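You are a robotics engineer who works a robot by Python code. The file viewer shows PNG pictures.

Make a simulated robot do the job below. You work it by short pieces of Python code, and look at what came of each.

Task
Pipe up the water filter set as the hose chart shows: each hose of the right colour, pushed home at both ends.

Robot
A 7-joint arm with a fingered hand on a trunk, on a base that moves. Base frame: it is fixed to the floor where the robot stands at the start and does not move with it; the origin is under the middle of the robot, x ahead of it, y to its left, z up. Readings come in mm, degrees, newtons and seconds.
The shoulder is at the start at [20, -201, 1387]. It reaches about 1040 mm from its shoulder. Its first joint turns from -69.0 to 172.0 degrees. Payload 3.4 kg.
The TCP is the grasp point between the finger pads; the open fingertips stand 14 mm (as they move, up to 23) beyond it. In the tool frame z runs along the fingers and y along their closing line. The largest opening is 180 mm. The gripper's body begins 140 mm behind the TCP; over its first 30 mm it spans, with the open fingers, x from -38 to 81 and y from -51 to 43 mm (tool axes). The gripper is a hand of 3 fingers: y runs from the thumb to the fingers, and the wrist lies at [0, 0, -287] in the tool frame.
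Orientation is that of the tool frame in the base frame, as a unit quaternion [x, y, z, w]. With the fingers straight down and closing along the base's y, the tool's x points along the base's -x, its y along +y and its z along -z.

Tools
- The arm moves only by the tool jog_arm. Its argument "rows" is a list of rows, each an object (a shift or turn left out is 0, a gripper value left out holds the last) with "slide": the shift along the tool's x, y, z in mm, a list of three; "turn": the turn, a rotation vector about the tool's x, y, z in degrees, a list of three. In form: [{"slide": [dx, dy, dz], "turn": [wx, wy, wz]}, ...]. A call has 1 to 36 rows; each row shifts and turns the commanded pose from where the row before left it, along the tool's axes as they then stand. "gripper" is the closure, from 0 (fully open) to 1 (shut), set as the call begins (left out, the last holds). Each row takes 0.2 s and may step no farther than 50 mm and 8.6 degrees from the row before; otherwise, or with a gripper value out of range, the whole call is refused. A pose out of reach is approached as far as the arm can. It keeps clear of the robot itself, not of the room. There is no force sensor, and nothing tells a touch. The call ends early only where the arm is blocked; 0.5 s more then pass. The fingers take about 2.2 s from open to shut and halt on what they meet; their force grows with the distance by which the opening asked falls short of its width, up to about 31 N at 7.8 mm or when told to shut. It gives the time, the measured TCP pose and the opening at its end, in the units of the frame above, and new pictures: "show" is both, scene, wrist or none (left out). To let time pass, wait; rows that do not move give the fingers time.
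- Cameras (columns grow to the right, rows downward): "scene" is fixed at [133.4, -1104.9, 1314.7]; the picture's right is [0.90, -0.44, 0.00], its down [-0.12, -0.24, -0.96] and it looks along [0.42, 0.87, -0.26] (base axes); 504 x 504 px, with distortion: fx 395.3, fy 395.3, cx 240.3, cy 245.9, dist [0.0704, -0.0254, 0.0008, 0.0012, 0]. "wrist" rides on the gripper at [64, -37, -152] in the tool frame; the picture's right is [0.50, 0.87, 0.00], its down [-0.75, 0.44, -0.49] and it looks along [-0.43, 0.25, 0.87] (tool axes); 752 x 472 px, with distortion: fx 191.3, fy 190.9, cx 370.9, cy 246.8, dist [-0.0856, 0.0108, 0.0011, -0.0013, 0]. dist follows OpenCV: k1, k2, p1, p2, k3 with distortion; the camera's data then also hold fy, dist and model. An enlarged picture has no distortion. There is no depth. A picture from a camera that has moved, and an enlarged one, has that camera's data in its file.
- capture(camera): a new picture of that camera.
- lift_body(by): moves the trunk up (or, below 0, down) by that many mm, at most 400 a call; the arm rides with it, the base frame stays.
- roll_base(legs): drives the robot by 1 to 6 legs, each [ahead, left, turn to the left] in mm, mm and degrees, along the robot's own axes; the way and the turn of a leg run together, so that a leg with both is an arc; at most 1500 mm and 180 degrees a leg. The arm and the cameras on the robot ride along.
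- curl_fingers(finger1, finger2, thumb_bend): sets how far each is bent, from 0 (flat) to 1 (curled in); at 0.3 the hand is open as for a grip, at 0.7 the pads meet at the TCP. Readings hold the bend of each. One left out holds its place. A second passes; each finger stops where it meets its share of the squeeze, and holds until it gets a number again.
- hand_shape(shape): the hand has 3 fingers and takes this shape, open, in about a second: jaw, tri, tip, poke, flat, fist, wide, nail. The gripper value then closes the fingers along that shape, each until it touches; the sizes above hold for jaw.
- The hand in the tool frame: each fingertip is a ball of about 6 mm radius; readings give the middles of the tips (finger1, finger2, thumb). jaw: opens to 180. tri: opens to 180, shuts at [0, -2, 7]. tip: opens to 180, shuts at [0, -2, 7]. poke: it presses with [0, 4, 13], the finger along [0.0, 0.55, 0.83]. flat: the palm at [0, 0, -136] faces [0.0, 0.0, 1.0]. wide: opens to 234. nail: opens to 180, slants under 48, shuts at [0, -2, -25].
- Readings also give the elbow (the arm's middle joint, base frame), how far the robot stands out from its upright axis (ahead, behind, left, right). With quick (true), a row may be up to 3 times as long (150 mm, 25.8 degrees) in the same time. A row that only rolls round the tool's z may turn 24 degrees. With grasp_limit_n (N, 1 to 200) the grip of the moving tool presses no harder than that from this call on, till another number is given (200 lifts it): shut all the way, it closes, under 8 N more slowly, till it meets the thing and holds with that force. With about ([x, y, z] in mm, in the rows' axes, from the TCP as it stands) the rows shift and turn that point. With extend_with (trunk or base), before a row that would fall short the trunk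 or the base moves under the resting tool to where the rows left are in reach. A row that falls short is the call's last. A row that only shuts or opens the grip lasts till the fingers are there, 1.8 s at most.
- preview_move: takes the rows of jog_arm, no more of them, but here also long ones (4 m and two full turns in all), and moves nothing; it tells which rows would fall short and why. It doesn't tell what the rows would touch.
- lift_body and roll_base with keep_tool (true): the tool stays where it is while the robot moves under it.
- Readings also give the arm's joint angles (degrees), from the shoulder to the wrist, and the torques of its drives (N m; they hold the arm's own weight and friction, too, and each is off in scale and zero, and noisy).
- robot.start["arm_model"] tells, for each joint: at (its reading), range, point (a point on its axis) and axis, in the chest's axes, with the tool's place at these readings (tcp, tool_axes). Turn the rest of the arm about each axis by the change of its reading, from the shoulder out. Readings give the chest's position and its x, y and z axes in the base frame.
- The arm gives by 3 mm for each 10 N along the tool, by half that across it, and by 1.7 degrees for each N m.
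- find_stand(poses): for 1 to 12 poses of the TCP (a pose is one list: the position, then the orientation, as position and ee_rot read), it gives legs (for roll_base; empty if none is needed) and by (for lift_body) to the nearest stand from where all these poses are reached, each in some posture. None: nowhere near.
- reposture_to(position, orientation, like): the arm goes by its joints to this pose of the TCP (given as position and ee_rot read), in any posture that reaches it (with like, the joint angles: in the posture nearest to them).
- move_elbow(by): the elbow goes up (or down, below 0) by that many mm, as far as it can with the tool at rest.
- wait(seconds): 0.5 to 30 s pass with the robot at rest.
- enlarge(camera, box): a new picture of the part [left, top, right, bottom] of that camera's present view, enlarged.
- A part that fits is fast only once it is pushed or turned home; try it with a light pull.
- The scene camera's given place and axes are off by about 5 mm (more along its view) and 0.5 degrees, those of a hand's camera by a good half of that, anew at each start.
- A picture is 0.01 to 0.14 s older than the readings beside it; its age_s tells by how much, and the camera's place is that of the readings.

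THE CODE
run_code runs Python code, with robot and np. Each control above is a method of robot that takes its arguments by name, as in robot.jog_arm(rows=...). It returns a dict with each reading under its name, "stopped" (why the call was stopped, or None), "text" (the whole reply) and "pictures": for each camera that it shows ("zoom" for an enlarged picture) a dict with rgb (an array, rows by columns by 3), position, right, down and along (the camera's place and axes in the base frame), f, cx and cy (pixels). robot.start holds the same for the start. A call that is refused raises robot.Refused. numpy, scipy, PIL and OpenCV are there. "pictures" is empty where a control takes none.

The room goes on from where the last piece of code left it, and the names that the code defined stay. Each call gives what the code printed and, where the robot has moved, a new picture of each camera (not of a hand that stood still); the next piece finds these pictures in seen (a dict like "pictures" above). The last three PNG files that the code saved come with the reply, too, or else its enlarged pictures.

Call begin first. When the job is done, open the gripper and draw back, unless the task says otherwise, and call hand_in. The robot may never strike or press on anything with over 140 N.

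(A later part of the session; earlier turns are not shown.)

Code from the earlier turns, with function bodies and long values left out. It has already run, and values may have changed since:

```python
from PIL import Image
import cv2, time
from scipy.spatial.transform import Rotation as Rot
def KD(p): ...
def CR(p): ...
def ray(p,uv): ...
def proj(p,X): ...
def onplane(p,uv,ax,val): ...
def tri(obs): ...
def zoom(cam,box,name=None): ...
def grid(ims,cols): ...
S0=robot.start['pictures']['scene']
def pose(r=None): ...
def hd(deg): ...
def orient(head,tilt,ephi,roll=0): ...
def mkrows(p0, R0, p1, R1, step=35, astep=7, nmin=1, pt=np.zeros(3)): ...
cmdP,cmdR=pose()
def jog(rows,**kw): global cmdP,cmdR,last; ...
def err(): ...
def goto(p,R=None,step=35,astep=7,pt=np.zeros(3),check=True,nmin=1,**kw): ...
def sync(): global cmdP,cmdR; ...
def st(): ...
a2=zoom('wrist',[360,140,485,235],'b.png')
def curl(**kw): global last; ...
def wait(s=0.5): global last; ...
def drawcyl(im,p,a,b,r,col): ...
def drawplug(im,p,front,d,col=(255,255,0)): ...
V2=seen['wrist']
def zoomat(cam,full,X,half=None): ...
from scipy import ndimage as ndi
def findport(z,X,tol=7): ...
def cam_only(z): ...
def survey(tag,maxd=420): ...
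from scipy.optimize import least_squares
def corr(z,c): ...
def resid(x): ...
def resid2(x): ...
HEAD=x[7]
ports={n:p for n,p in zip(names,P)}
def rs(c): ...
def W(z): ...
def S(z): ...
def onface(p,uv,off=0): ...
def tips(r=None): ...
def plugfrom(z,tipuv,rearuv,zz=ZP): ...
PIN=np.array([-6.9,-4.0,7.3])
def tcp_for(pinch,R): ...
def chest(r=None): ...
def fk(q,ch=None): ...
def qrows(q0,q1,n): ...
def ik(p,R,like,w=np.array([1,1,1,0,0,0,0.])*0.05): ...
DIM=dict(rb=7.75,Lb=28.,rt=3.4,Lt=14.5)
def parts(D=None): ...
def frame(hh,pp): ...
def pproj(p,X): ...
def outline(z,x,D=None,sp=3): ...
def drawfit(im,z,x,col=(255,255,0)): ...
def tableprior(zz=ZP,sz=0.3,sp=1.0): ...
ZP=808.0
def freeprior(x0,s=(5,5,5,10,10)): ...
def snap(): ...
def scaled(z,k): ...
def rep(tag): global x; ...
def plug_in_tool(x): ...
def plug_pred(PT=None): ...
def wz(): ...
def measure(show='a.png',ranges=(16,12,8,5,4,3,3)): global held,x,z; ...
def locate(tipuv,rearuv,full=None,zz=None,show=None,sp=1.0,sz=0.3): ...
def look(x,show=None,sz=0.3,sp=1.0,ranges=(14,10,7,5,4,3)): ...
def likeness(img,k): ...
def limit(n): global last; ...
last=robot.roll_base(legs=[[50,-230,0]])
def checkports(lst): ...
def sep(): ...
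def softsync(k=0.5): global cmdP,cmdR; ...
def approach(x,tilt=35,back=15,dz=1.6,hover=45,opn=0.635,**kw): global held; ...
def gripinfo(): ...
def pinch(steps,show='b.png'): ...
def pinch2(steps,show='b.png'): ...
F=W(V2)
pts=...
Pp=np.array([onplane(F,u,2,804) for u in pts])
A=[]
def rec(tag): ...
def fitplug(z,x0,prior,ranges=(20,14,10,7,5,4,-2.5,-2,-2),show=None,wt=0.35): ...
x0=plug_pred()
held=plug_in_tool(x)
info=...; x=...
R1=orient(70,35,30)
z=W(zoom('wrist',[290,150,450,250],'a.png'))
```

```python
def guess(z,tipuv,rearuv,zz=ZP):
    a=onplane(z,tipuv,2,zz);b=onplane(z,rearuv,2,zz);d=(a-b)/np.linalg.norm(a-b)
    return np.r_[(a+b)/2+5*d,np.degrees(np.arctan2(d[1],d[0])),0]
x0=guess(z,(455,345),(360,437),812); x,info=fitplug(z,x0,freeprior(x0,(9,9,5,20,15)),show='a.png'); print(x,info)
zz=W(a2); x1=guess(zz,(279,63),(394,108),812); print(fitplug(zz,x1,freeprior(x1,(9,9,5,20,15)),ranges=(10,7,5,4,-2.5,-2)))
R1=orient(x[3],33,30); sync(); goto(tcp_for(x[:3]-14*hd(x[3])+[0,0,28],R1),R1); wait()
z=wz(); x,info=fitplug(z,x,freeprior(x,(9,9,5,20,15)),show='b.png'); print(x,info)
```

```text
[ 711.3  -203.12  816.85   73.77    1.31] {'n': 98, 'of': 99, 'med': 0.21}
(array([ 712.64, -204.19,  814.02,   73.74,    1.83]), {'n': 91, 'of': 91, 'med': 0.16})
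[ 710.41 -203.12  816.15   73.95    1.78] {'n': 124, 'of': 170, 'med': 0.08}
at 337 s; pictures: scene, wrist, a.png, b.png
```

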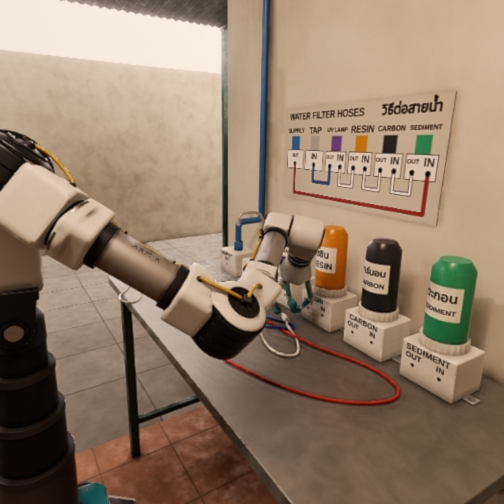

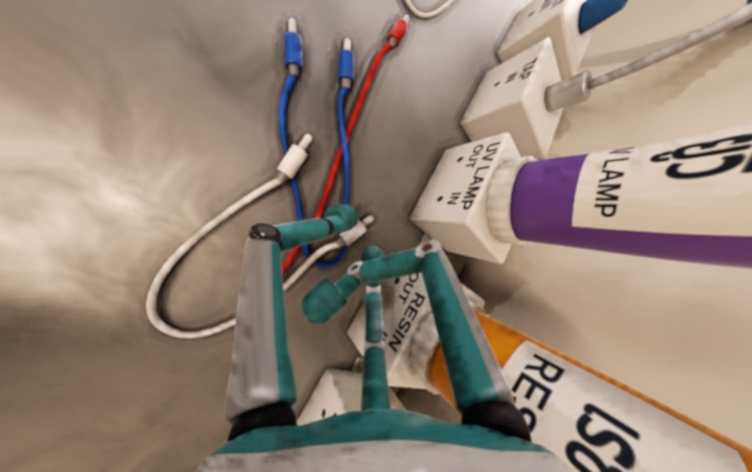

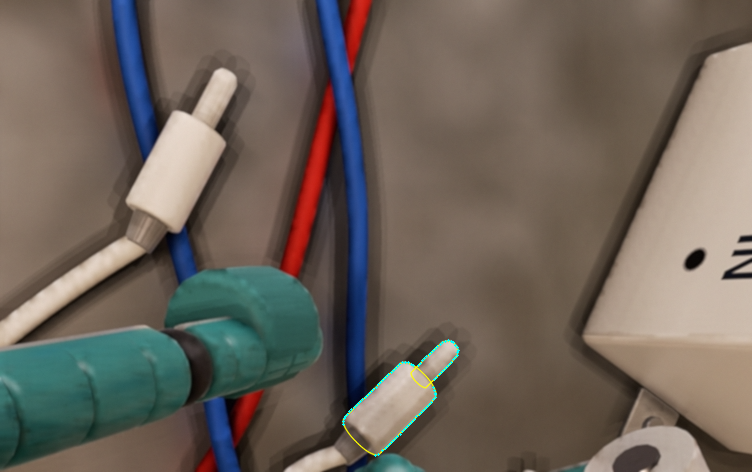

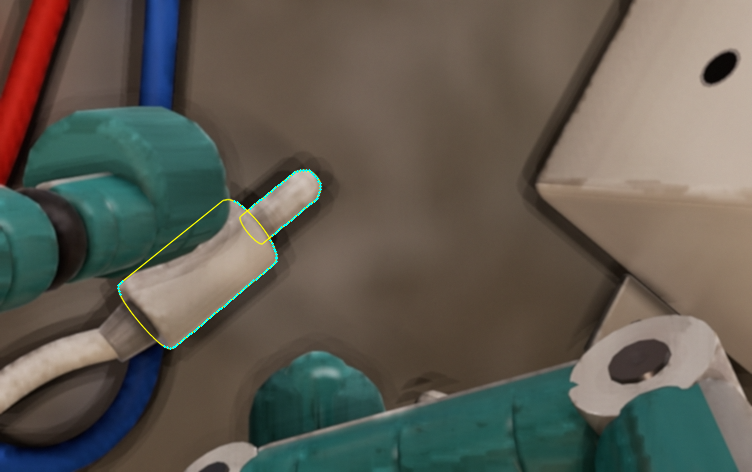

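```python
def gripprior(x0,ab=1.5,s=(4,4,6,12,15)):
    m=tips()[1:].mean(0)
    def pr(y):
        v=(m-y[:3])@frame(y[3],y[4]); return np.r_[(y-x0)/np.array(s),(v[2]-ab)/1.2,v[1]/2.0]
    return pr
def measure(show='a.png',ab=1.5):
    global held,x,z
    z=wz(); x0=plug_pred(); best=None
    for dp in (0,-7,7):
        x1=x0.copy(); x1[4]+=dp; x1[:3]=x0[:3]-15*frame(*x0[3:])[:,0]+15*frame(*x1[3:])[:,0]
        xx,info=fitplug(z,x1,gripprior(x0,ab),ranges=(20,14,10,7,5,4,-2.5,-2)); sc=info['n']/(1+info['med'])
        if best is None or sc>best[0]: best=(sc,xx)
        if dp==0 and info['med']<0.2 and info['n']>125: break
    x,info=fitplug(z,best[1],gripprior(x0,ab),ranges=(-2.5,-2),show=show); held=plug_in_tool(x)
    print('plug',x,info,'tool',held[0],'tilt',np.degrees(np.arcsin(held[1][2])).round(1),'az',np.degrees(np.arctan2(held[1][1],held[1][0])).round(1)); return x
x[2]=815.5;x[4]=1
x=approach(x,hover=None,tilt=36,back=14,dz=0.0,sz=1.0); limit(6)
pinch2([(0.668,0.668,0),(0.68,0.677,0),(0.70,0.68,0),(None,None,8)])
```

```text
look [ 712.45 -203.48  815.97   73.82    1.35] {'n': 177, 'of': 177, 'med': 0.07}
look [ 711.88 -203.77  815.73   73.87    1.4 ] {'n': 185, 'of': 185, 'med': 0.15}
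look [ 711.12 -203.35  815.82   73.62    1.47] {'n': 158, 'of': 187, 'med': 0.11}
tips in plug frame [[-13.5, -17.0, 0.4], [-13.4, 13.6, 1.1]]
t 343.4 pos [709.4, -214.0, 826.4] err [0.85 1.32 0.28] [-0.15  0.1  -0.15] q [48.5, 25.9, -52.8, 90.6, 67.5, -69.0, 32.3] elb [354.2, -577.8, 1026.1]
0.668 0.668 [[-13.7, 8.1, 7.2], [-0.1, -14.6, 6.6]] [815.94 816.7 ] [22.92, 1.64, 8.36, 5.54]
plug [ 711.09 -203.27  815.54   73.94    1.84] {'n': 127, 'of': 188, 'med': 0.09} tool [ 2.52 -0.14 15.15] tilt 35.0 az 29.7
  back 12.7 above 1.2 side -2.0 sep 26.5
0.68 0.677 [[-11.0, 6.1, 8.0], [-0.4, -14.3, 8.4]] [816.1  815.19] [22.85, 1.49, 8.42, 5.48]
plug [ 710.73 -201.68  815.     76.32    0.74] {'n': 110, 'of': 187, 'med': 0.08} tool [ 3.62 -0.41 16.44] tilt 36.1 az 26.8
  back 12.9 above 0.8 side -0.9 sep 23.0
0.7 0.68 [[-13.1, 8.6, 10.0], [0.0, -10.3, 7.6]] [814.34 817.45] [22.48, 2.2, 8.15, 5.18]
plug [ 712.48 -201.54  813.9    74.37   -1.94] {'n': 97, 'of': 182, 'med': 0.15} tool [ 2.53  0.89 17.85] tilt 38.8 az 29.2
  back 12.5 above 1.6 side -2.9 sep 23.1
None None [[-13.2, 6.6, 10.0], [0.0, -10.3, 7.6]] [819.79 823.55] [23.44, 2.18, 8.73, 5.63]
plug [ 712.84 -200.41  821.38   73.59    2.37] {'n': 100, 'of': 185, 'med': 0.1} tool [ 4.46  3.56 18.38] tilt 34.5 az 30.2
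  back 15.5 above 0.9 side -0.9 sep 21.6
at 349 s; pictures: scene, wrist, a.png, b.png
```

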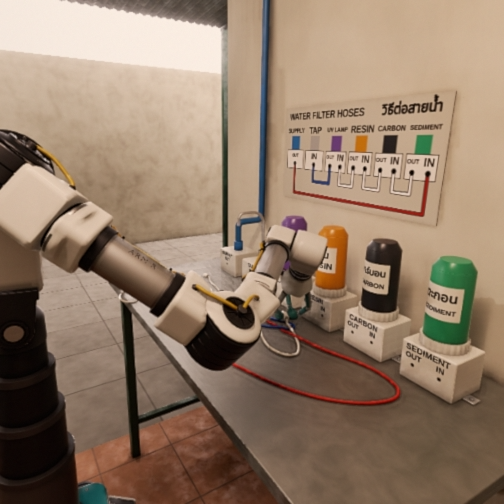

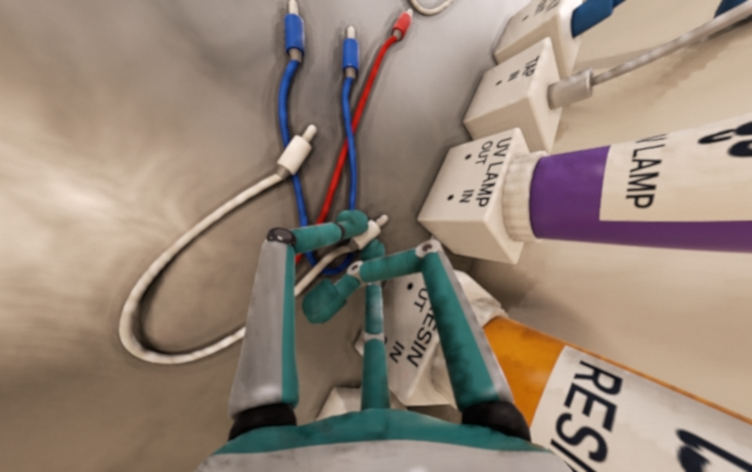

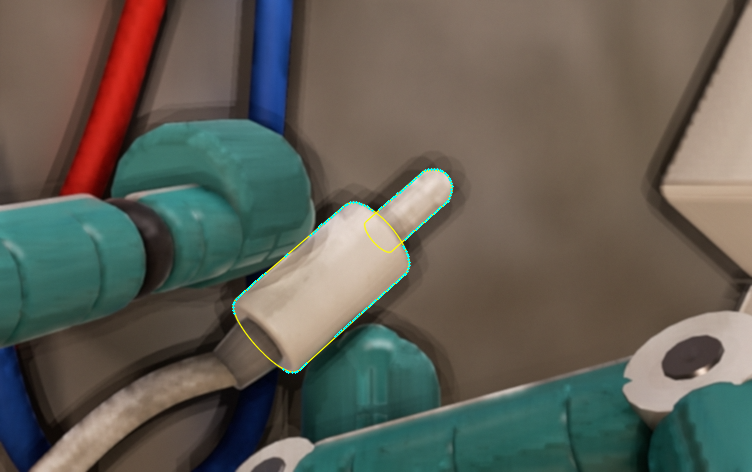

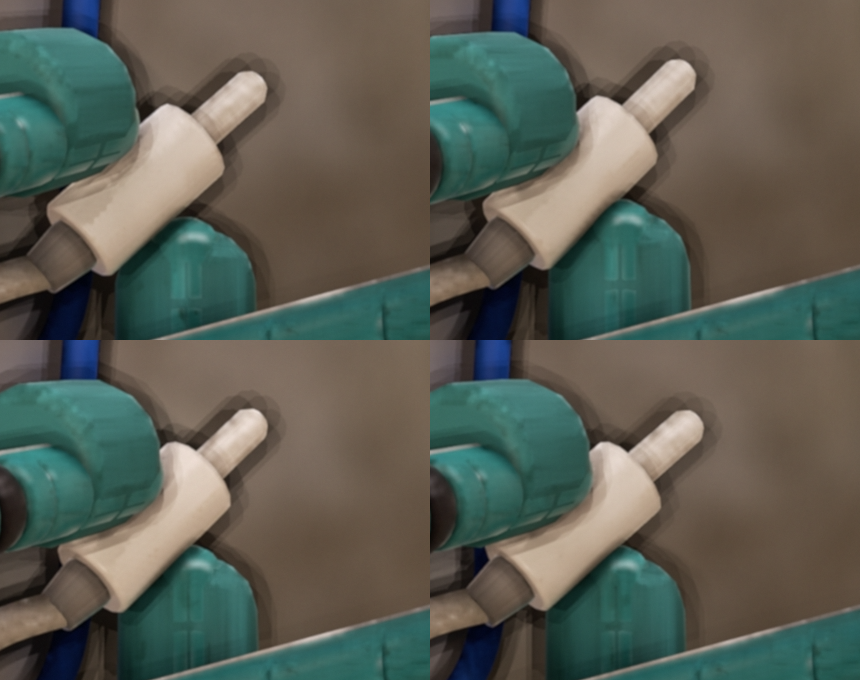

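```python
def carry(pin,head,tilt=36,step=20,astep=5,**kw):
    R=orient(head,tilt,30); return goto(tcp_for(pin,R),R,step=step,astep=astep,pt=PIN,**kw)
carry([700,-225,842],65,step=10)
carry([700,-300,845],25); measure(); gripinfo()
carry([705,-390,845],5); measure(); gripinfo(); st()
```

```text
plug [ 714.24 -294.33  844.62   24.27   11.83] {'n': 112, 'of': 193, 'med': 0.13} tool [ 5.31  1.74 16.92] tilt 24.6 az 30.7
  back 14.4 above 2.4 side -3.0 sep 21.6
plug [ 721.49 -389.13  845.5    -2.51   14.33] {'n': 117, 'of': 192, 'med': 0.2} tool [ 5.35  3.02 16.81] tilt 21.3 az 37.5
  back 14.4 above 3.0 side -3.4 sep 21.6
t 354.4 pos [706.7, -390.4, 855.5] err [-0.45 -0.57 -0.09] [-0.06  0.05 -0.28] q [31.4, 31.3, -44.1, 112.6, 18.8, -83.4, 104.6] elb [267.1, -612.2, 969.0]
at 355 s; pictures: scene, wrist, a.png
```

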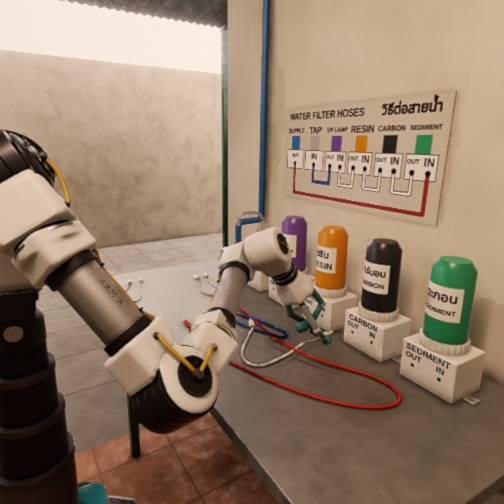

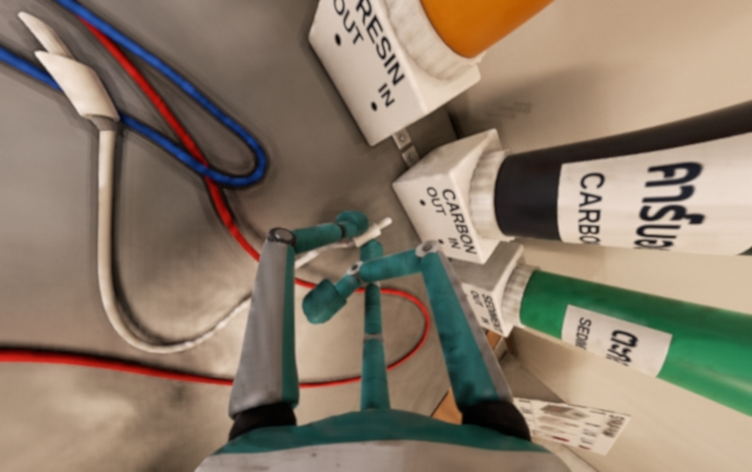

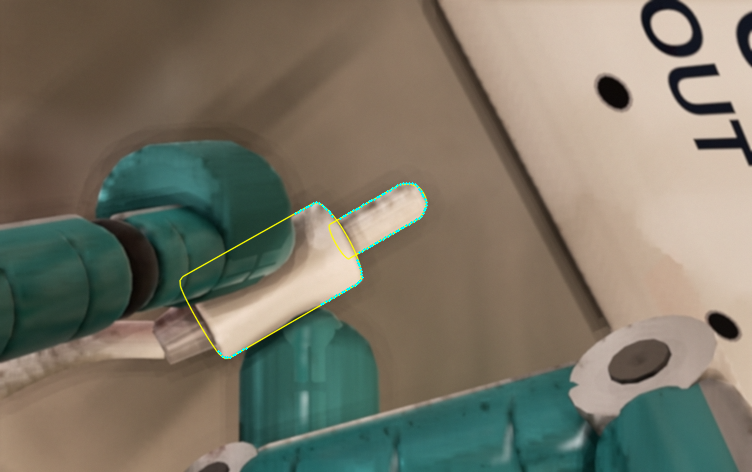

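```python
last=robot.move_elbow(by=80)
carry([725,-480,842],5,step=12); measure(); gripinfo()
carry([745,-576,836],8,step=12); wait(); measure(); gripinfo(); st(); checkports(['seo','sei'])
z=W(zoom('wrist',[320,188,445,266],'b.png'))
```

```text
few edges
few edges
few edges
few edges
plug [ 741.84 -478.47  844.07   -2.47   21.43] {'n': 0, 'med': 9} tool [ 5.88  3.25 15.07] tilt 14.4 az 37.0
  back 14.4 above 4.5 side 0.3 sep 14.5
few edges
few edges
few edges
few edges
plug [ 761.05 -574.44  841.65    1.47   18.74] {'n': 8, 'med': 9} tool [ 6.15  2.86 12.75] tilt 17.0 az 36.1
  back 13.9 above 1.6 side 0.0 sep 14.5
t 361.9 pos [748.3, -576.8, 848.0] err [ 1.16 -1.09  1.41] [ 0.18  0.08 -0.27] q [46.5, 58.9, -61.0, 103.1, 43.5, -54.6, 100.3] elb [248.0, -748.3, 1106.6]
{'seo': array([-0.01,  0.12,  1.12])}
at 362 s; pictures: scene, wrist, b.png
```

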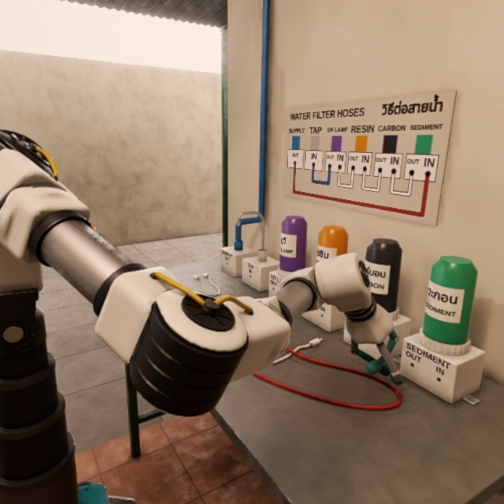

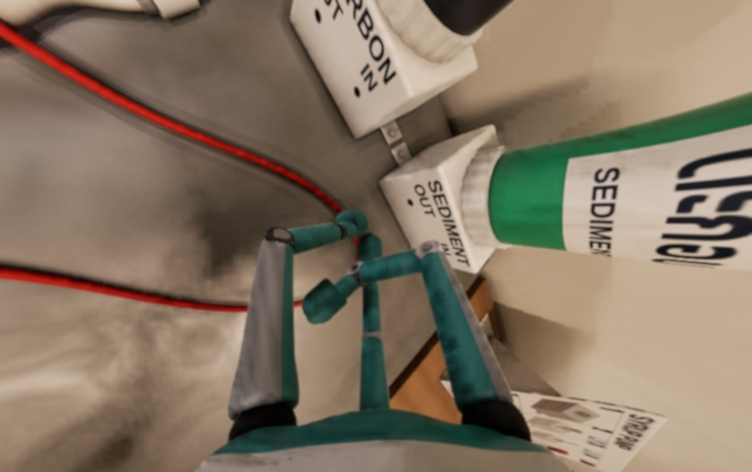

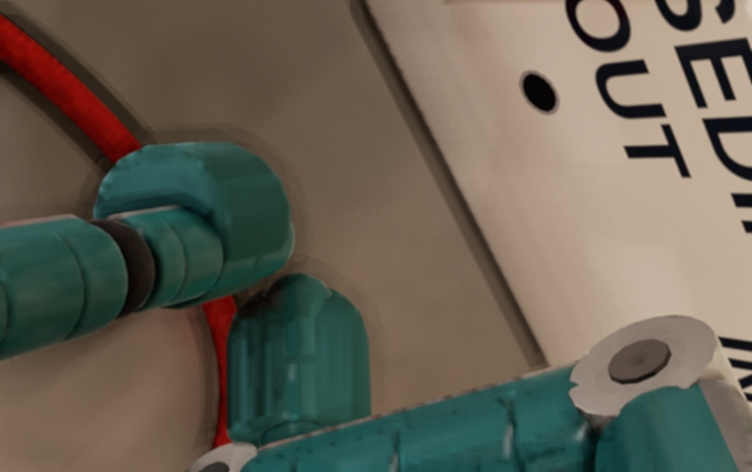

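```python
limit(200); curl(finger2=0.5,thumb_bend=0.3)
sync(); goto([670,-470,930],orient(10,32,0,-8)); 
curl(finger1=0.6); wait(1.5); curl(finger1=0.69,finger2=0.69); wait(0.5); curl(thumb_bend=0.62); wait(1.0); print(last['bend'],last['fingertips']); st()
print((tips()-tips()[1])@frame(10,0))
z=W(zoom('wrist',[240,90,480,240],'a.png'))
```

```text
[0.69, 0.69, 0.62] [[7.1, 4.5, 8.2], [-8.4, 4.9, 7.9], [-0.1, -23.7, 6.8]]
t 371.7 pos [668.6, -467.4, 927.2] err [-1.4  2.6 -2.8] [-0.21 -0.29  0.35] q [47.6, 52.8, -57.8, 125.0, 36.1, -85.3, 138.5] elb [270.8, -721.4, 1087.8]
[[13.26  1.62  7.88]
 [ 0.    0.    0.  ]
 [ 6.27 29.11  1.19]]
at 372 s; pictures: scene, wrist, a.png
```

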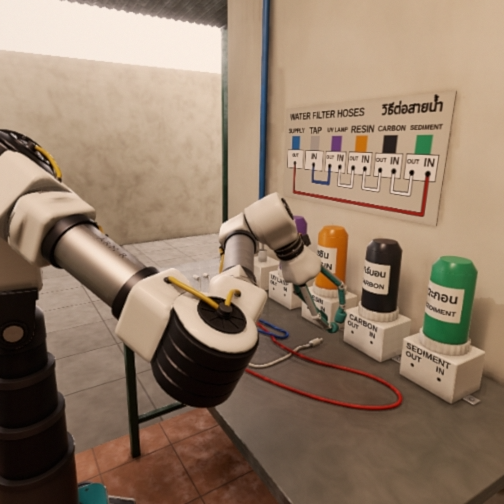

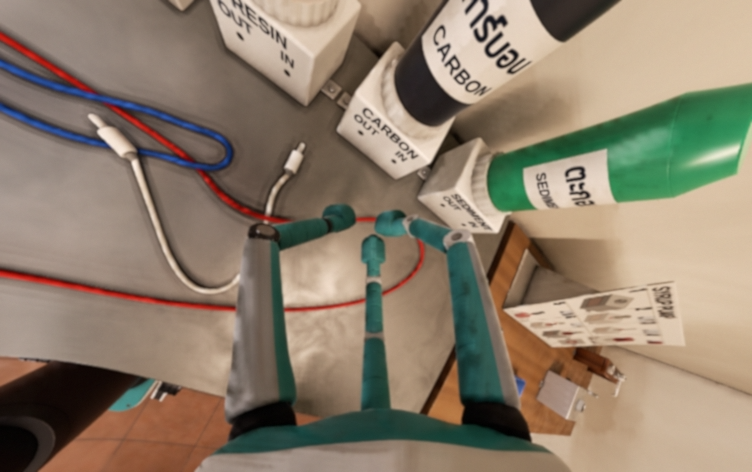

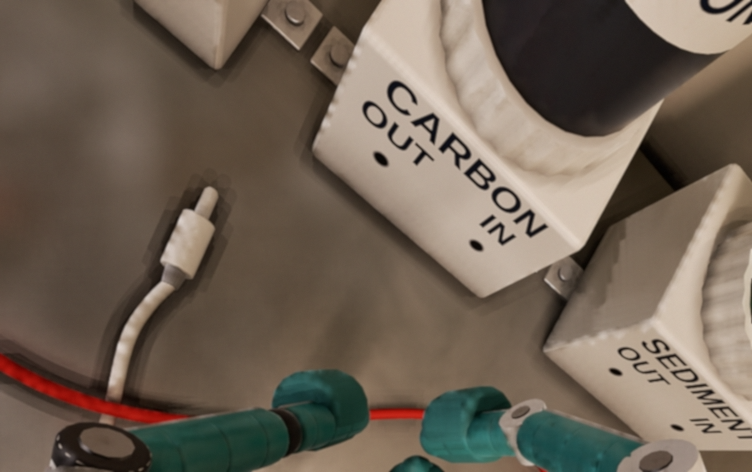

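```python
FA=0.69; F1=np.array([7.5,4.4,7.4]); F2=np.array([-7.5,4.4,7.4]); TA=32; RA=-8
def tgtA(x,up=0.,side=15.5,back=23.,tilt=None,roll=None):
    tilt=TA if tilt is None else tilt; roll=RA if roll is None else roll
    M=frame(x[3],x[4]); R=Rot.from_matrix(M)*orient(0,tilt,0,roll)
    return x[:3]+M@np.array([-back,-side,0])+[0,0,up]-R.apply(F2),R
def wz(): return W(zoom('wrist',[306,176,431,254]))
def approachA(x,dz=0.8,hover=40,back=23.,opn=0.62,tilt=None,**kw):
    global held
    p_=x[4]; T=lambda up,side=15.5: tgtA(x,up,side,back,tilt)
    if hover: sync(); goto(*T(hover)); sync()
    curl(finger1=FA,finger2=FA,thumb_bend=opn); softsync()
    goto(*T(16),step=15); wait(); softsync(); x=look(x,'a.png',**kw); x[4]=p_
    goto(*T(dz+3),check=False,nmin=4); wait(); softsync(); x=look(x,'a.png',**kw); x[4]=p_
    goto(*T(dz,14),check=False,nmin=2); wait(); x=look(x,'a.png',**kw)
    print('tips in plug frame',((tips()-x[:3])@frame(x[3],x[4])).round(1).tolist()); st(); held=plug_in_tool(x); return x
x0=guess(z,(212,188),(178,268)); x,info=fitplug(z,x0,freeprior(x0,(9,9,1,20,3)),ranges=(10,7,5,4,-2.5,-2),show='b.png'); print(x,info)
x[2]=808;x[4]=0.5
x=approachA(x)
```

```text
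[ 721.95 -355.15  807.98   13.42   -0.13] {'n': 66, 'of': 66, 'med': 0.1}
look [ 721.24 -356.34  808.06   13.53    0.61] {'n': 147, 'of': 180, 'med': 0.11}
look [ 721.25 -355.35  808.14   12.96    0.55] {'n': 166, 'of': 192, 'med': 0.15}
look [ 720.82 -354.79  808.11   13.23    0.5 ] {'n': 165, 'of': 194, 'med': 0.26}
tips in plug frame [[-9.8, -14.8, 9.0], [-23.1, -16.2, 1.2], [-16.4, 12.8, 2.5]]
t 378.3 pos [703.4, -369.0, 819.5] err [ 0.42 -1.01  1.21] [ 0.07  0.12 -0.22] q [44.8, 37.5, -66.9, 109.5, 23.4, -78.5, 140.4] elb [310.3, -644.1, 1028.5]
at 378 s; pictures: scene, wrist, b.png, a.png
```

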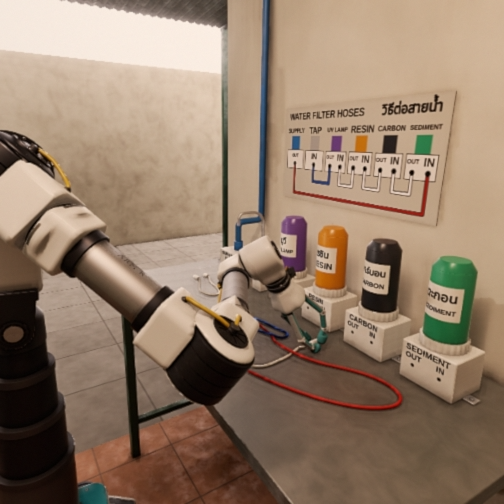

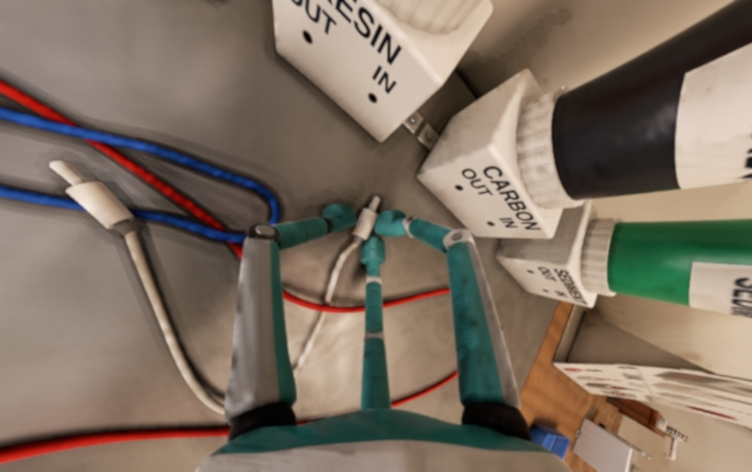

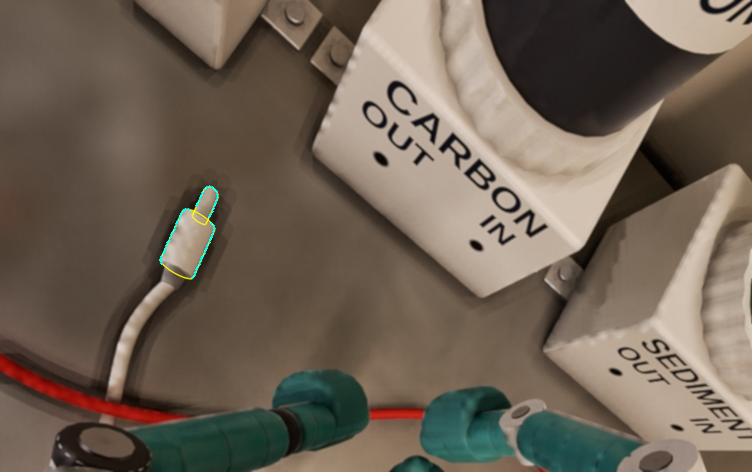

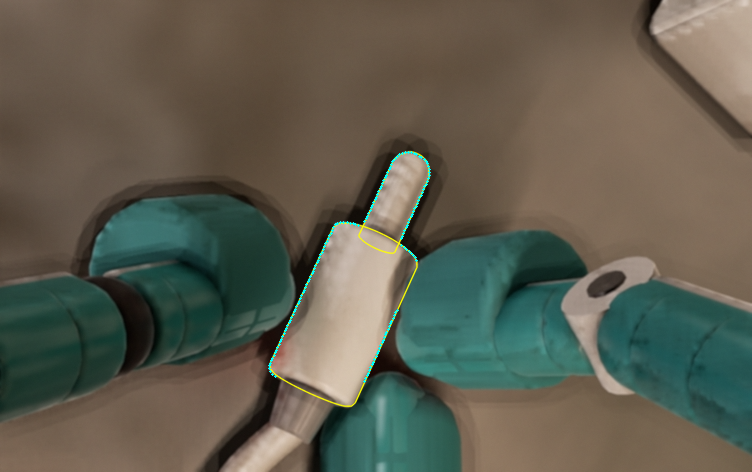

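```python
def measure(show='a.png',s=(3,3,1.5,10,3),ranges=(20,14,10,7,5,4,-2.5,-2),quiet=False):
    global held,x,z
    z=wz(); x0=plug_pred(); x,info=fitplug(z,x0,freeprior(x0,s),ranges=ranges,show=show); held=plug_in_tool(x)
    if not quiet: print('plug',x,info,'tool',held[0],'tilt %.1f az %.1f'%(np.degrees(np.arcsin(held[1][2])),np.degrees(np.arctan2(held[1][1],held[1][0]))),'\n   tips',((tips()-x[:3])@frame(x[3],x[4])).round(1).tolist())
    return info
def gripA(steps,show='b.png'):
    A=[]
    for f,th,dz in steps:
        if dz: goto(cmdP+[0,0,dz],check=False,step=4)
        kw={}
        if f: kw.update(finger1=f[0],finger2=f[1])
        if th: kw.update(thumb_bend=th)
        if kw: curl(**kw); wait(0.5)
        print(f,th,dz,last['fingertips'],last['joint torques'][:4]); measure(None); A.append(z['rgb'][100:472,170:570])
    Image.fromarray(grid(A,2)).save(show)
FA=0.697; F1=np.array([6.4,3.8,7.4]); F2=np.array([-6.4,3.8,7.4]); TA=28
curl(finger1=FA,finger2=FA); softsync()
goto(*tgtA(x,0.5,14,21.5),check=False,nmin=3); wait(); x=look(x); held=plug_in_tool(x)
limit(6)
gripA([(None,None,0),(None,0.645,0),(None,0.665,0),(None,None,8)])
```

```text
look [ 721.   -355.71  808.12   13.56    0.63] {'n': 161, 'of': 200, 'med': 0.21}
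None None 0 [[7.1, 4.5, 8.2], [-8.4, 4.9, 7.9], [-0.1, -23.4, 6.6]] [17.93, 4.32, 7.98, 3.75]
plug [ 721.8  -354.21  807.45   13.84    0.91] {'n': 165, 'of': 200, 'med': 0.2} tool [14.43 -9.82 17.18] tilt 27.2 az -0.5 
   tips [[-10.7, -13.5, 6.5], [-24.7, -14.7, -0.2], [-17.7, 14.0, 0.9]]
None 0.645 0 [[8.4, 4.3, 7.9], [-8.7, 4.6, 7.3], [-0.1, -19.5, 8.0]] [18.77, 3.61, 8.26, 3.97]
plug [ 721.86 -356.31  808.19   10.92    0.69] {'n': 128, 'of': 203, 'med': 0.28} tool [14.   -7.11 17.38] tilt 27.7 az 2.6 
   tips [[-8.9, -10.9, 7.3], [-24.3, -12.8, 0.1], [-17.3, 11.8, 0.2]]
None 0.665 0 [[7.8, 3.9, 7.2], [-6.3, 4.4, 6.8], [0.5, -17.9, 7.6]] [18.39, 3.19, 8.09, 4.21]
plug [ 721.36 -356.68  808.66   10.77    0.44] {'n': 114, 'of': 200, 'med': 0.27} tool [13.49 -7.02 16.55] tilt 28.2 az 2.8 
   tips [[-8.9, -10.5, 7.0], [-21.5, -12.4, 0.9], [-16.1, 10.3, 0.4]]
None None 8 [[7.8, 3.9, 7.2], [-6.8, 4.4, 7.3], [1.2, -19.3, 8.4]] [20.51, 2.85, 9.39, 4.8]
plug [ 720.92 -356.14  815.2    11.12    0.12] {'n': 113, 'of': 200, 'med': 0.31} tool [13.33 -7.77 16.7 ] tilt 28.4 az 2.4 
   tips [[-8.9, -11.1, 7.3], [-21.7, -13.0, 0.5], [-15.0, 11.1, 0.0]]
at 386 s; pictures: scene, wrist, b.png
```

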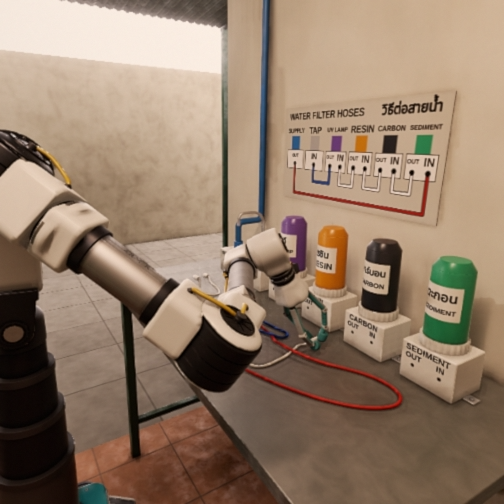

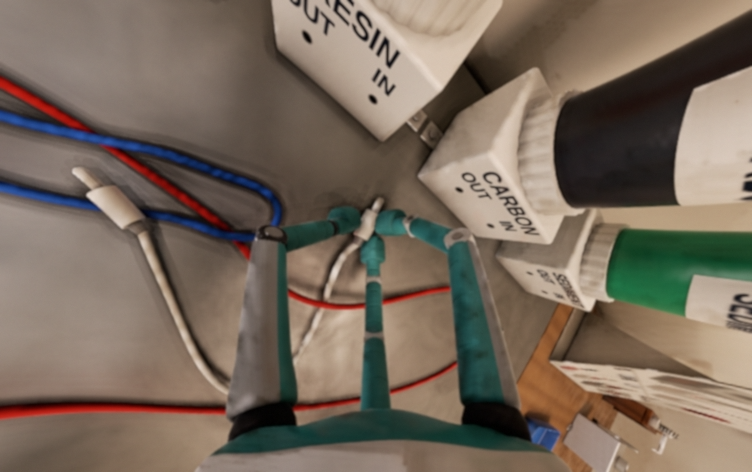

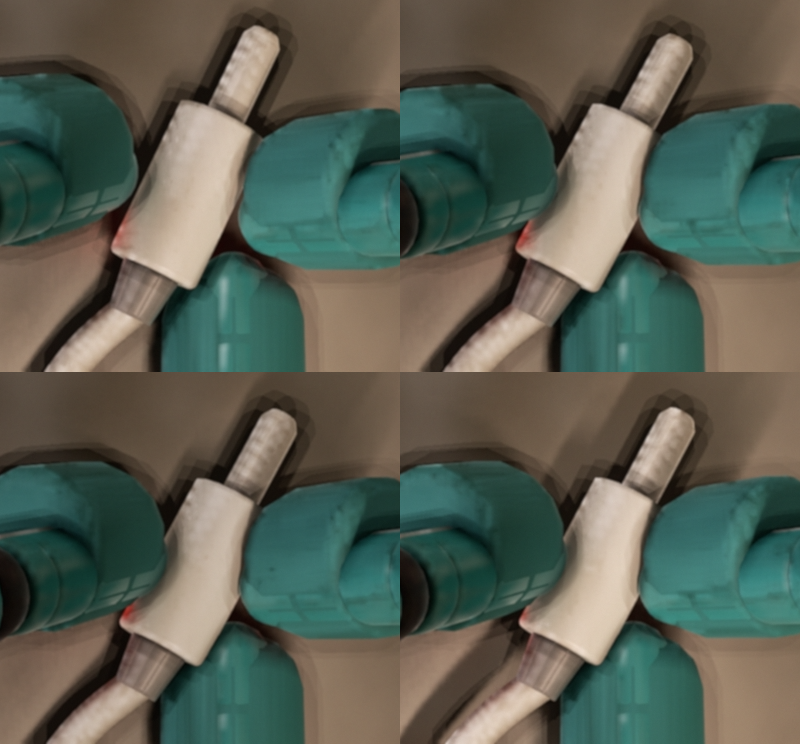

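```python
limit(9); gripA([(None,0.67,0)]); limit(12); gripA([(None,0.675,0),(None,None,25),(None,None,30)])
```

```text
None 0.67 0 [[8.6, 4.0, 7.0], [-7.1, 4.9, 6.6], [0.2, -17.0, 8.5]] [19.96, 3.25, 9.17, 4.73]
plug [ 721.45 -357.05  815.45   10.12   -0.87] {'n': 109, 'of': 200, 'med': 0.28} tool [13.22 -6.54 17.  ] tilt 29.4 az 3.4 
   tips [[-8.4, -10.0, 7.9], [-22.2, -12.6, 0.8], [-16.0, 9.7, -0.3]]
None 0.675 0 [[7.9, 5.1, 6.4], [-7.6, 5.6, 6.5], [-0.5, -16.7, 8.5]] [20.06, 3.31, 9.17, 4.74]
plug [ 721.33 -357.32  815.41   11.43   -1.75] {'n': 109, 'of': 199, 'med': 0.29} tool [13.03 -6.31 16.98] tilt 30.2 az 1.8 
   tips [[-9.4, -10.7, 8.1], [-22.8, -12.6, 0.4], [-16.2, 9.9, -0.8]]
None None 25 [[7.9, 5.1, 6.4], [-7.6, 5.6, 6.5], [-0.9, -16.5, 7.9]] [20.82, 3.55, 9.52, 4.87]
plug [ 722.63 -358.9   840.46   11.44    0.83] {'n': 106, 'of': 201, 'med': 0.41} tool [14.15 -5.5  16.51] tilt 27.6 az 2.1 
   tips [[-9.9, -10.0, 7.5], [-23.5, -11.9, 0.4], [-17.7, 10.4, -0.8]]
None None 30 [[6.7, 0.1, 6.2], [-6.4, 1.7, 5.8], [-0.8, -8.3, 5.1]] [20.82, 2.68, 9.4, 4.09]
few edges
plug [ 722.43 -358.    871.16   11.44    0.83] {'n': 6, 'med': 9} tool [14.15 -5.5  16.51] tilt 27.6 az 2.1 
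   tips [[-11.2, -5.1, 6.4], [-22.9, -7.9, 1.0], [-18.6, 2.6, 2.9]]
at 394 s; pictures: scene, wrist, b.png
```

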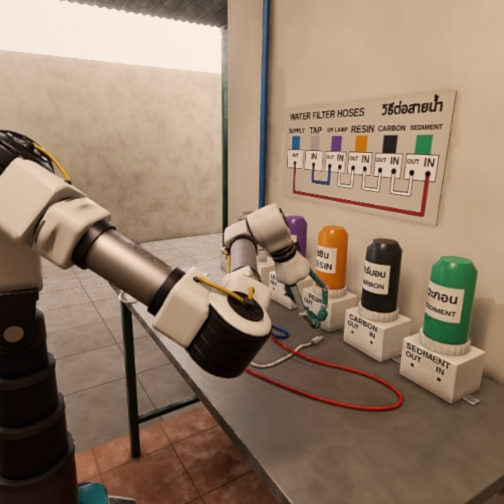

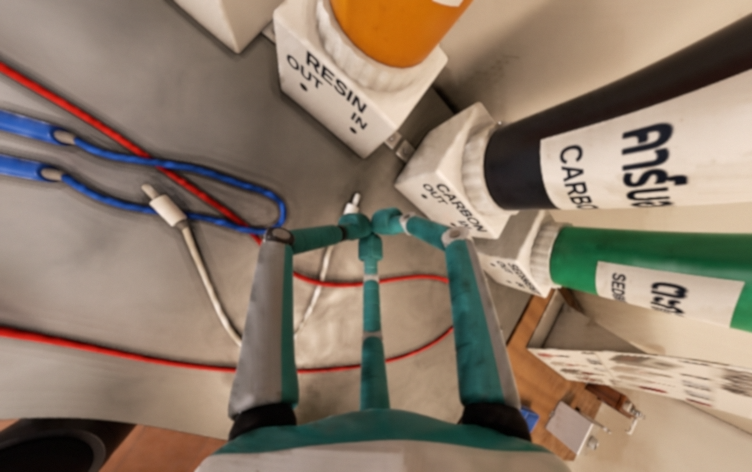

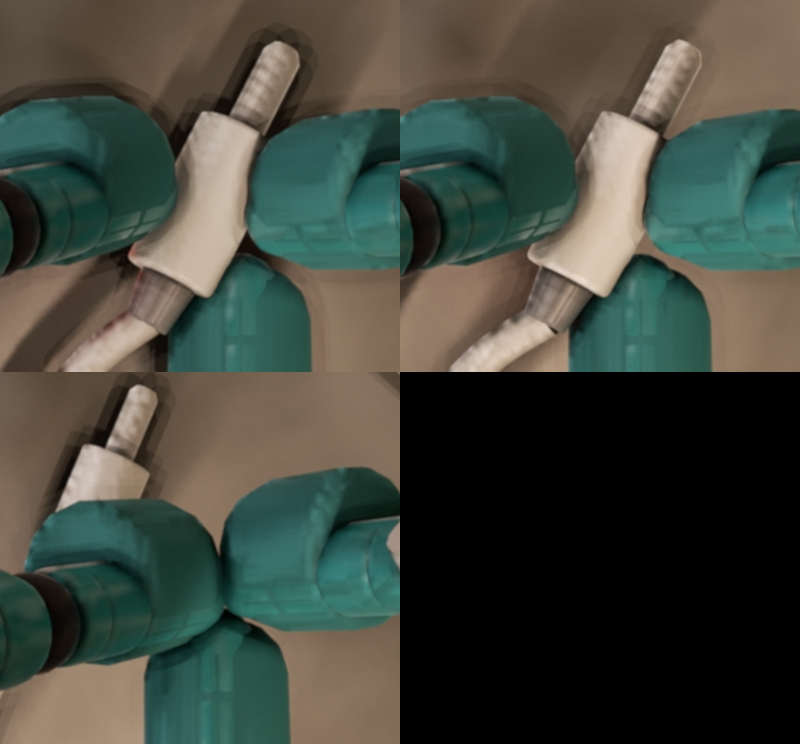

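```python
def setB():
    limit(200); curl(finger1=0.55,finger2=0.4,thumb_bend=0.4); wait(0.5); curl(finger1=1.0); wait(1.5); curl(finger2=0.635,thumb_bend=0.635); wait(0.5); print(last['bend'])
sync(); goto([660,-360,910],orient(12,36,30)); setB()
def wz(): return W(zoom('wrist',[320,176,445,254]))
z=W(zoom('wrist',[280,120,480,245],'a.png'))
```

```text
[1.0, 0.63, 0.63]
at 402 s; pictures: scene, wrist, a.png
```

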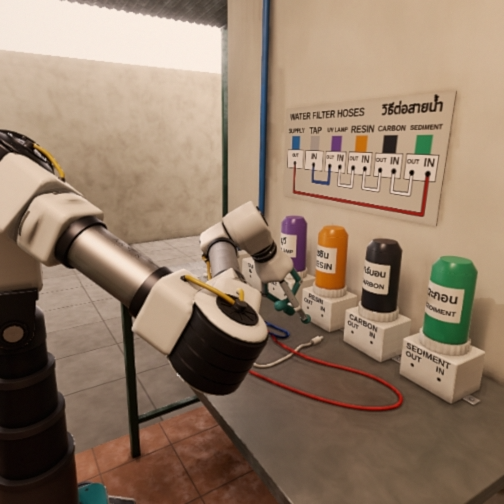

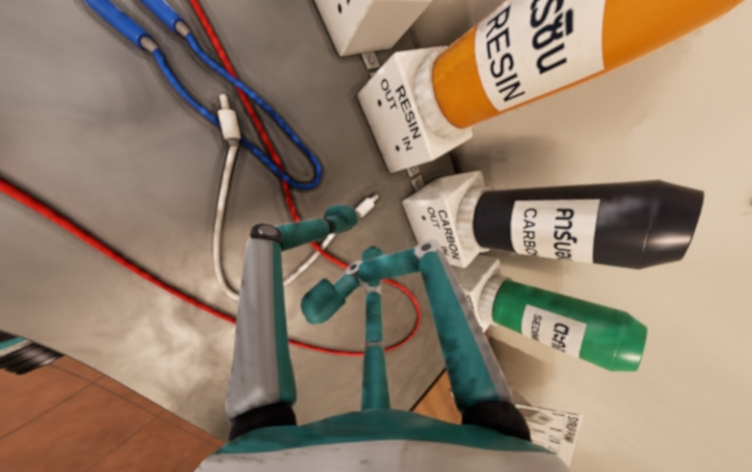

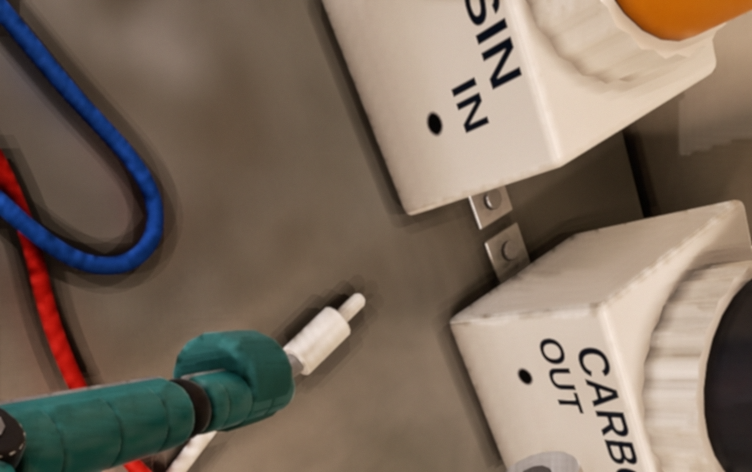

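```python
def wz(): return W(zoom('wrist',[320,188,445,266]))
def measure(show='a.png',ab=0.8,quiet=False,s=(4,4,6,12,15)):
    global held,x,z
    z=wz(); x0=plug_pred(); best=None
    for dp in (0,-7,7):
        x1=x0.copy(); x1[4]+=dp; x1[:3]=x0[:3]-15*frame(*x0[3:])[:,0]+15*frame(*x1[3:])[:,0]
        xx,info=fitplug(z,x1,gripprior(x0,ab,s),ranges=(20,14,10,7,5,4,-2.5,-2)); sc=info['n']/(1+info['med'])
        if best is None or sc>best[0]: best=(sc,xx)
        if dp==0 and info['med']<0.2 and info['n']>115: break
    x,info=fitplug(z,best[1],gripprior(x0,ab,s),ranges=(-2.5,-2),show=show)
    if info['n']<40 or sep()<18: raise RuntimeError('plug not in grip? %s sep %s'%(info,sep()))
    held=plug_in_tool(x)
    if not quiet: print('plug',x,info,'tool',held[0],'tilt %.1f az %.1f'%(np.degrees(np.arcsin(held[1][2])),np.degrees(np.arctan2(held[1][1],held[1][0]))))
    return x
x0=guess(z,(364,297),(297,362)); x,info=fitplug(z,x0,freeprior(x0,(9,9,1,20,3)),ranges=(10,7,5,4,-2.5,-2)); print(x,info)
x[2]=808;x[4]=0.5
x=approach(x,hover=35,tilt=38,back=14,dz=0.3); limit(6)
pinch2([(0.668,0.668,0),(0.68,0.677,0),(0.70,0.68,0),(None,None,6)])
```

```text
[ 728.25 -347.99  807.99   16.49   -0.13] {'n': 66, 'of': 68, 'med': 0.11}
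look [ 729.82 -348.2   808.16   16.69    0.44] {'n': 173, 'of': 173, 'med': 0.35}
look [ 729.41 -346.69  808.18   16.62    0.26] {'n': 183, 'of': 183, 'med': 0.12}
look [ 728.82 -347.58  808.37   17.03    0.61] {'n': 174, 'of': 182, 'med': 0.4}
tips in plug frame [[-12.2, -14.7, -1.3], [-12.6, 14.9, 0.1]]
t 410.4 pos [718.7, -350.2, 818.8] err [ 1.07  0.02 -0.24] [0.24 0.14 0.03] q [46.2, 42.2, -70.2, 108.7, 25.7, -61.9, 112.4] elb [296.7, -665.8, 1042.5]
0.668 0.668 [[-15.1, 7.8, 7.7], [-0.1, -16.1, 7.2]] [806.9  808.07] [18.91, 4.55, 9.35, 4.77]
plug [ 728.74 -346.19  808.24   17.99    0.75] {'n': 128, 'of': 184, 'med': 0.4} tool [ 2.08  0.11 14.83] tilt 37.7 az 28.3
  back 12.9 above -0.6 side -0.8 sep 28.2
0.68 0.677 [[-11.3, 7.6, 8.3], [0.1, -14.2, 8.1]] [808.42 808.05] [18.92, 4.89, 9.45, 4.75]
plug [ 729.62 -345.48  808.51   18.23    1.21] {'n': 111, 'of': 184, 'med': 0.32} tool [ 3.15  0.23 15.27] tilt 37.2 az 28.0
  back 11.8 above -0.0 side -1.0 sep 24.6
0.7 0.68 [[-11.4, 6.5, 9.2], [0.2, -13.4, 8.8]] [807.62 808.11] [18.55, 5.15, 9.08, 4.54]
plug [ 729.98 -345.95  808.88   18.16    0.74] {'n': 121, 'of': 185, 'med': 0.35} tool [ 3.1   0.88 15.4 ] tilt 37.7 az 28.1
  back 11.6 above -0.9 side -0.3 sep 23.0
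None None [[-11.4, 6.5, 9.2], [0.2, -13.4, 8.8]] [814.32 814.81] [19.08, 4.26, 9.5, 4.65]
plug [ 728.98 -345.83  814.62   16.47    1.48] {'n': 111, 'of': 187, 'med': 0.18} tool [ 3.41  0.64 16.75] tilt 36.9 az 30.2
  back 12.5 above 0.3 side -1.0 sep 23.0
at 416 s; pictures: scene, wrist, a.png, b.png
```

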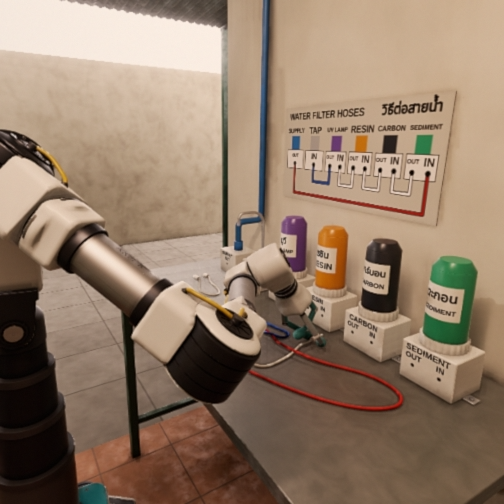

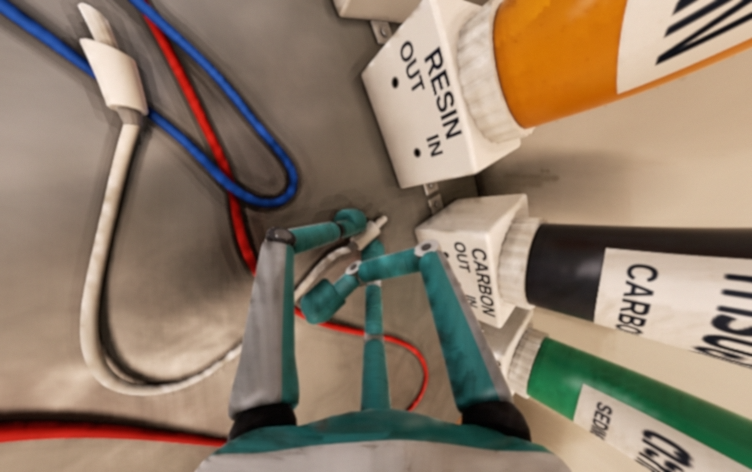

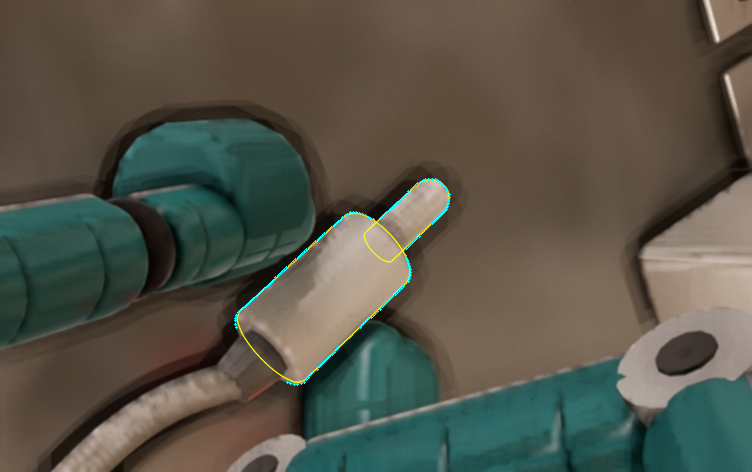

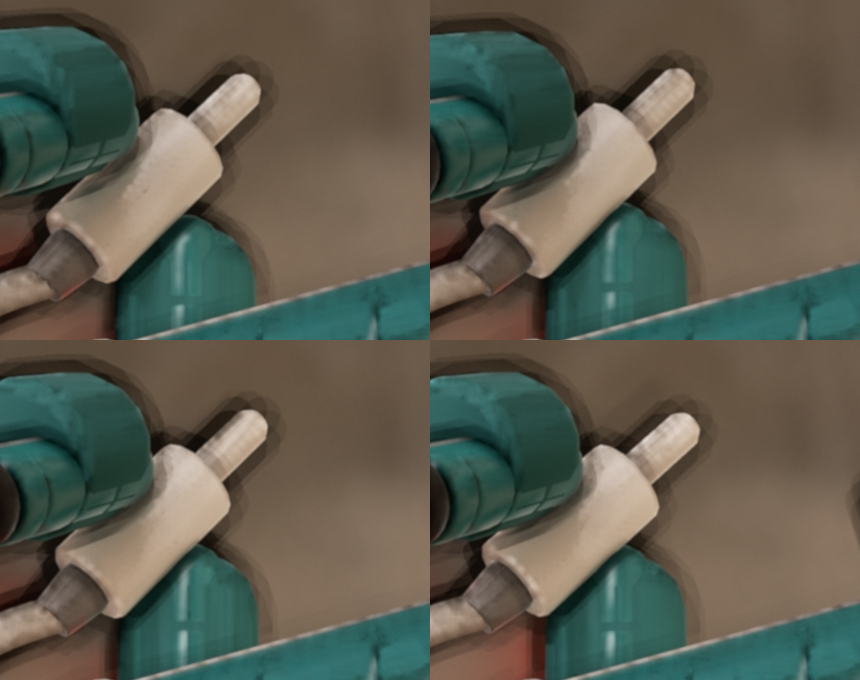

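```python
N=hd(HEAD); LAT=hd(HEAD+90); PF=frame(HEAD,0)
limit(7); curl(finger2=0.70)
pt=ports['cao']
carry(pt-35*N+[0,0,-25],HEAD,38,step=8,astep=3); measure(); gripinfo()
carry(pt-37*N+[0,0,-3],HEAD,38,step=5); wait(); measure(); gripinfo(); st()
def portrel(name,show=None):
    c=findport(z,ports[name],6)
    P=ports[name] if c is None else onface(z,c,(ports[name]-ports['uvo'])@N)
    tip=x[:3]+DIM['Lt']*frame(x[3],x[4])[:,0]
    print('port seen',None if c is None else ((P-ports[name])@PF).round(2),'tip rel (fwd,left,up)',((tip-P)@PF).round(2),'yaw %.1f pitch %.1f'%(x[3]-HEAD,x[4]))
    return P,tip
portrel('cao')
```

```text
plug [ 770.72 -403.61  816.47    8.49    4.25] {'n': 118, 'of': 187, 'med': 0.2} tool [ 3.92  2.92 15.12] tilt 33.7 az 26.4
  back 12.2 above -0.1 side -0.8 sep 23.2
plug [ 768.94 -402.86  839.87    6.78   12.06] {'n': 118, 'of': 193, 'med': 0.19} tool [ 3.22  2.14 14.49] tilt 26.0 az 28.6
  back 10.9 above 1.4 side -1.6 sep 23.2
t 423.0 pos [757.0, -403.8, 848.9] err [1.76 0.73 0.71] [ 0.14 -0.07  0.16] q [49.6, 42.1, -67.7, 105.3, 27.2, -67.5, 117.9] elb [314.0, -669.5, 1058.6]
port seen [-0.    0.01  0.35] tip rel (fwd,left,up) [-5.58  0.74  2.37] yaw 1.4 pitch 12.1
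at 423 s; pictures: scene, wrist, a.png
```

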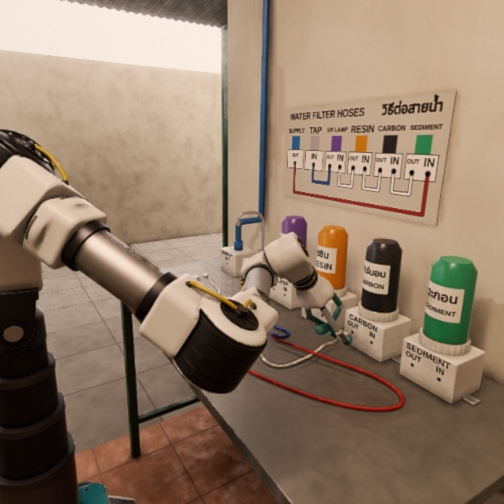

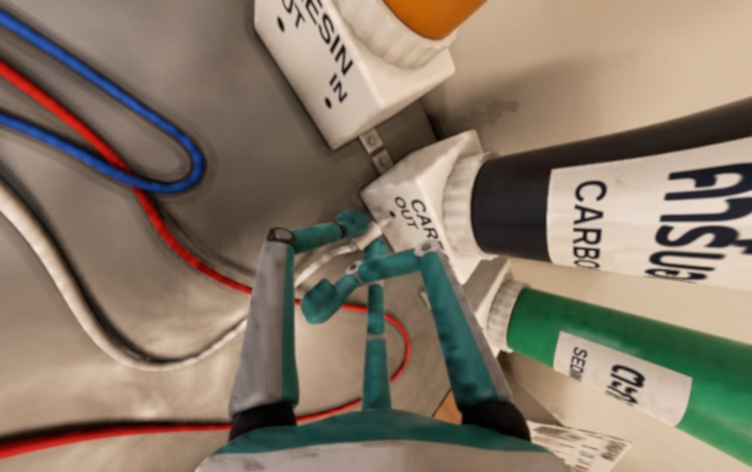

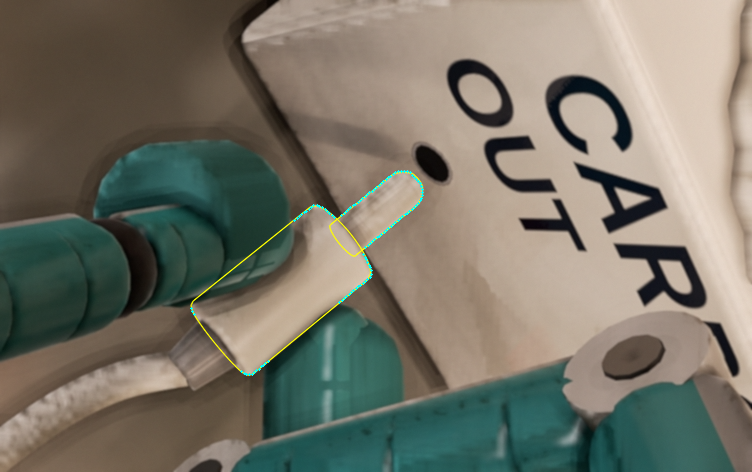

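```python
SF=S(S0)
def sceneview(X,name='b.png',draw=True,k=3,half=110):
    zs=S(zoomat('scene',SF,X)); zk=scaled(zs,k); im=zk['rgb'].copy(); c=proj(zk,X)[0].astype(int)
    if draw:
        drawfit(im,zk,x); cv2.circle(im,(int(c[0]),int(c[1])),2,(255,0,0),-1)
    h=half*k; im=im[max(0,c[1]-h):c[1]+h,max(0,c[0]-h):c[0]+h]
    if name: Image.fromarray(im).save(name)
    return im
sceneview(ports['cao']);
```

```text
at 427 s; pictures: b.png
```

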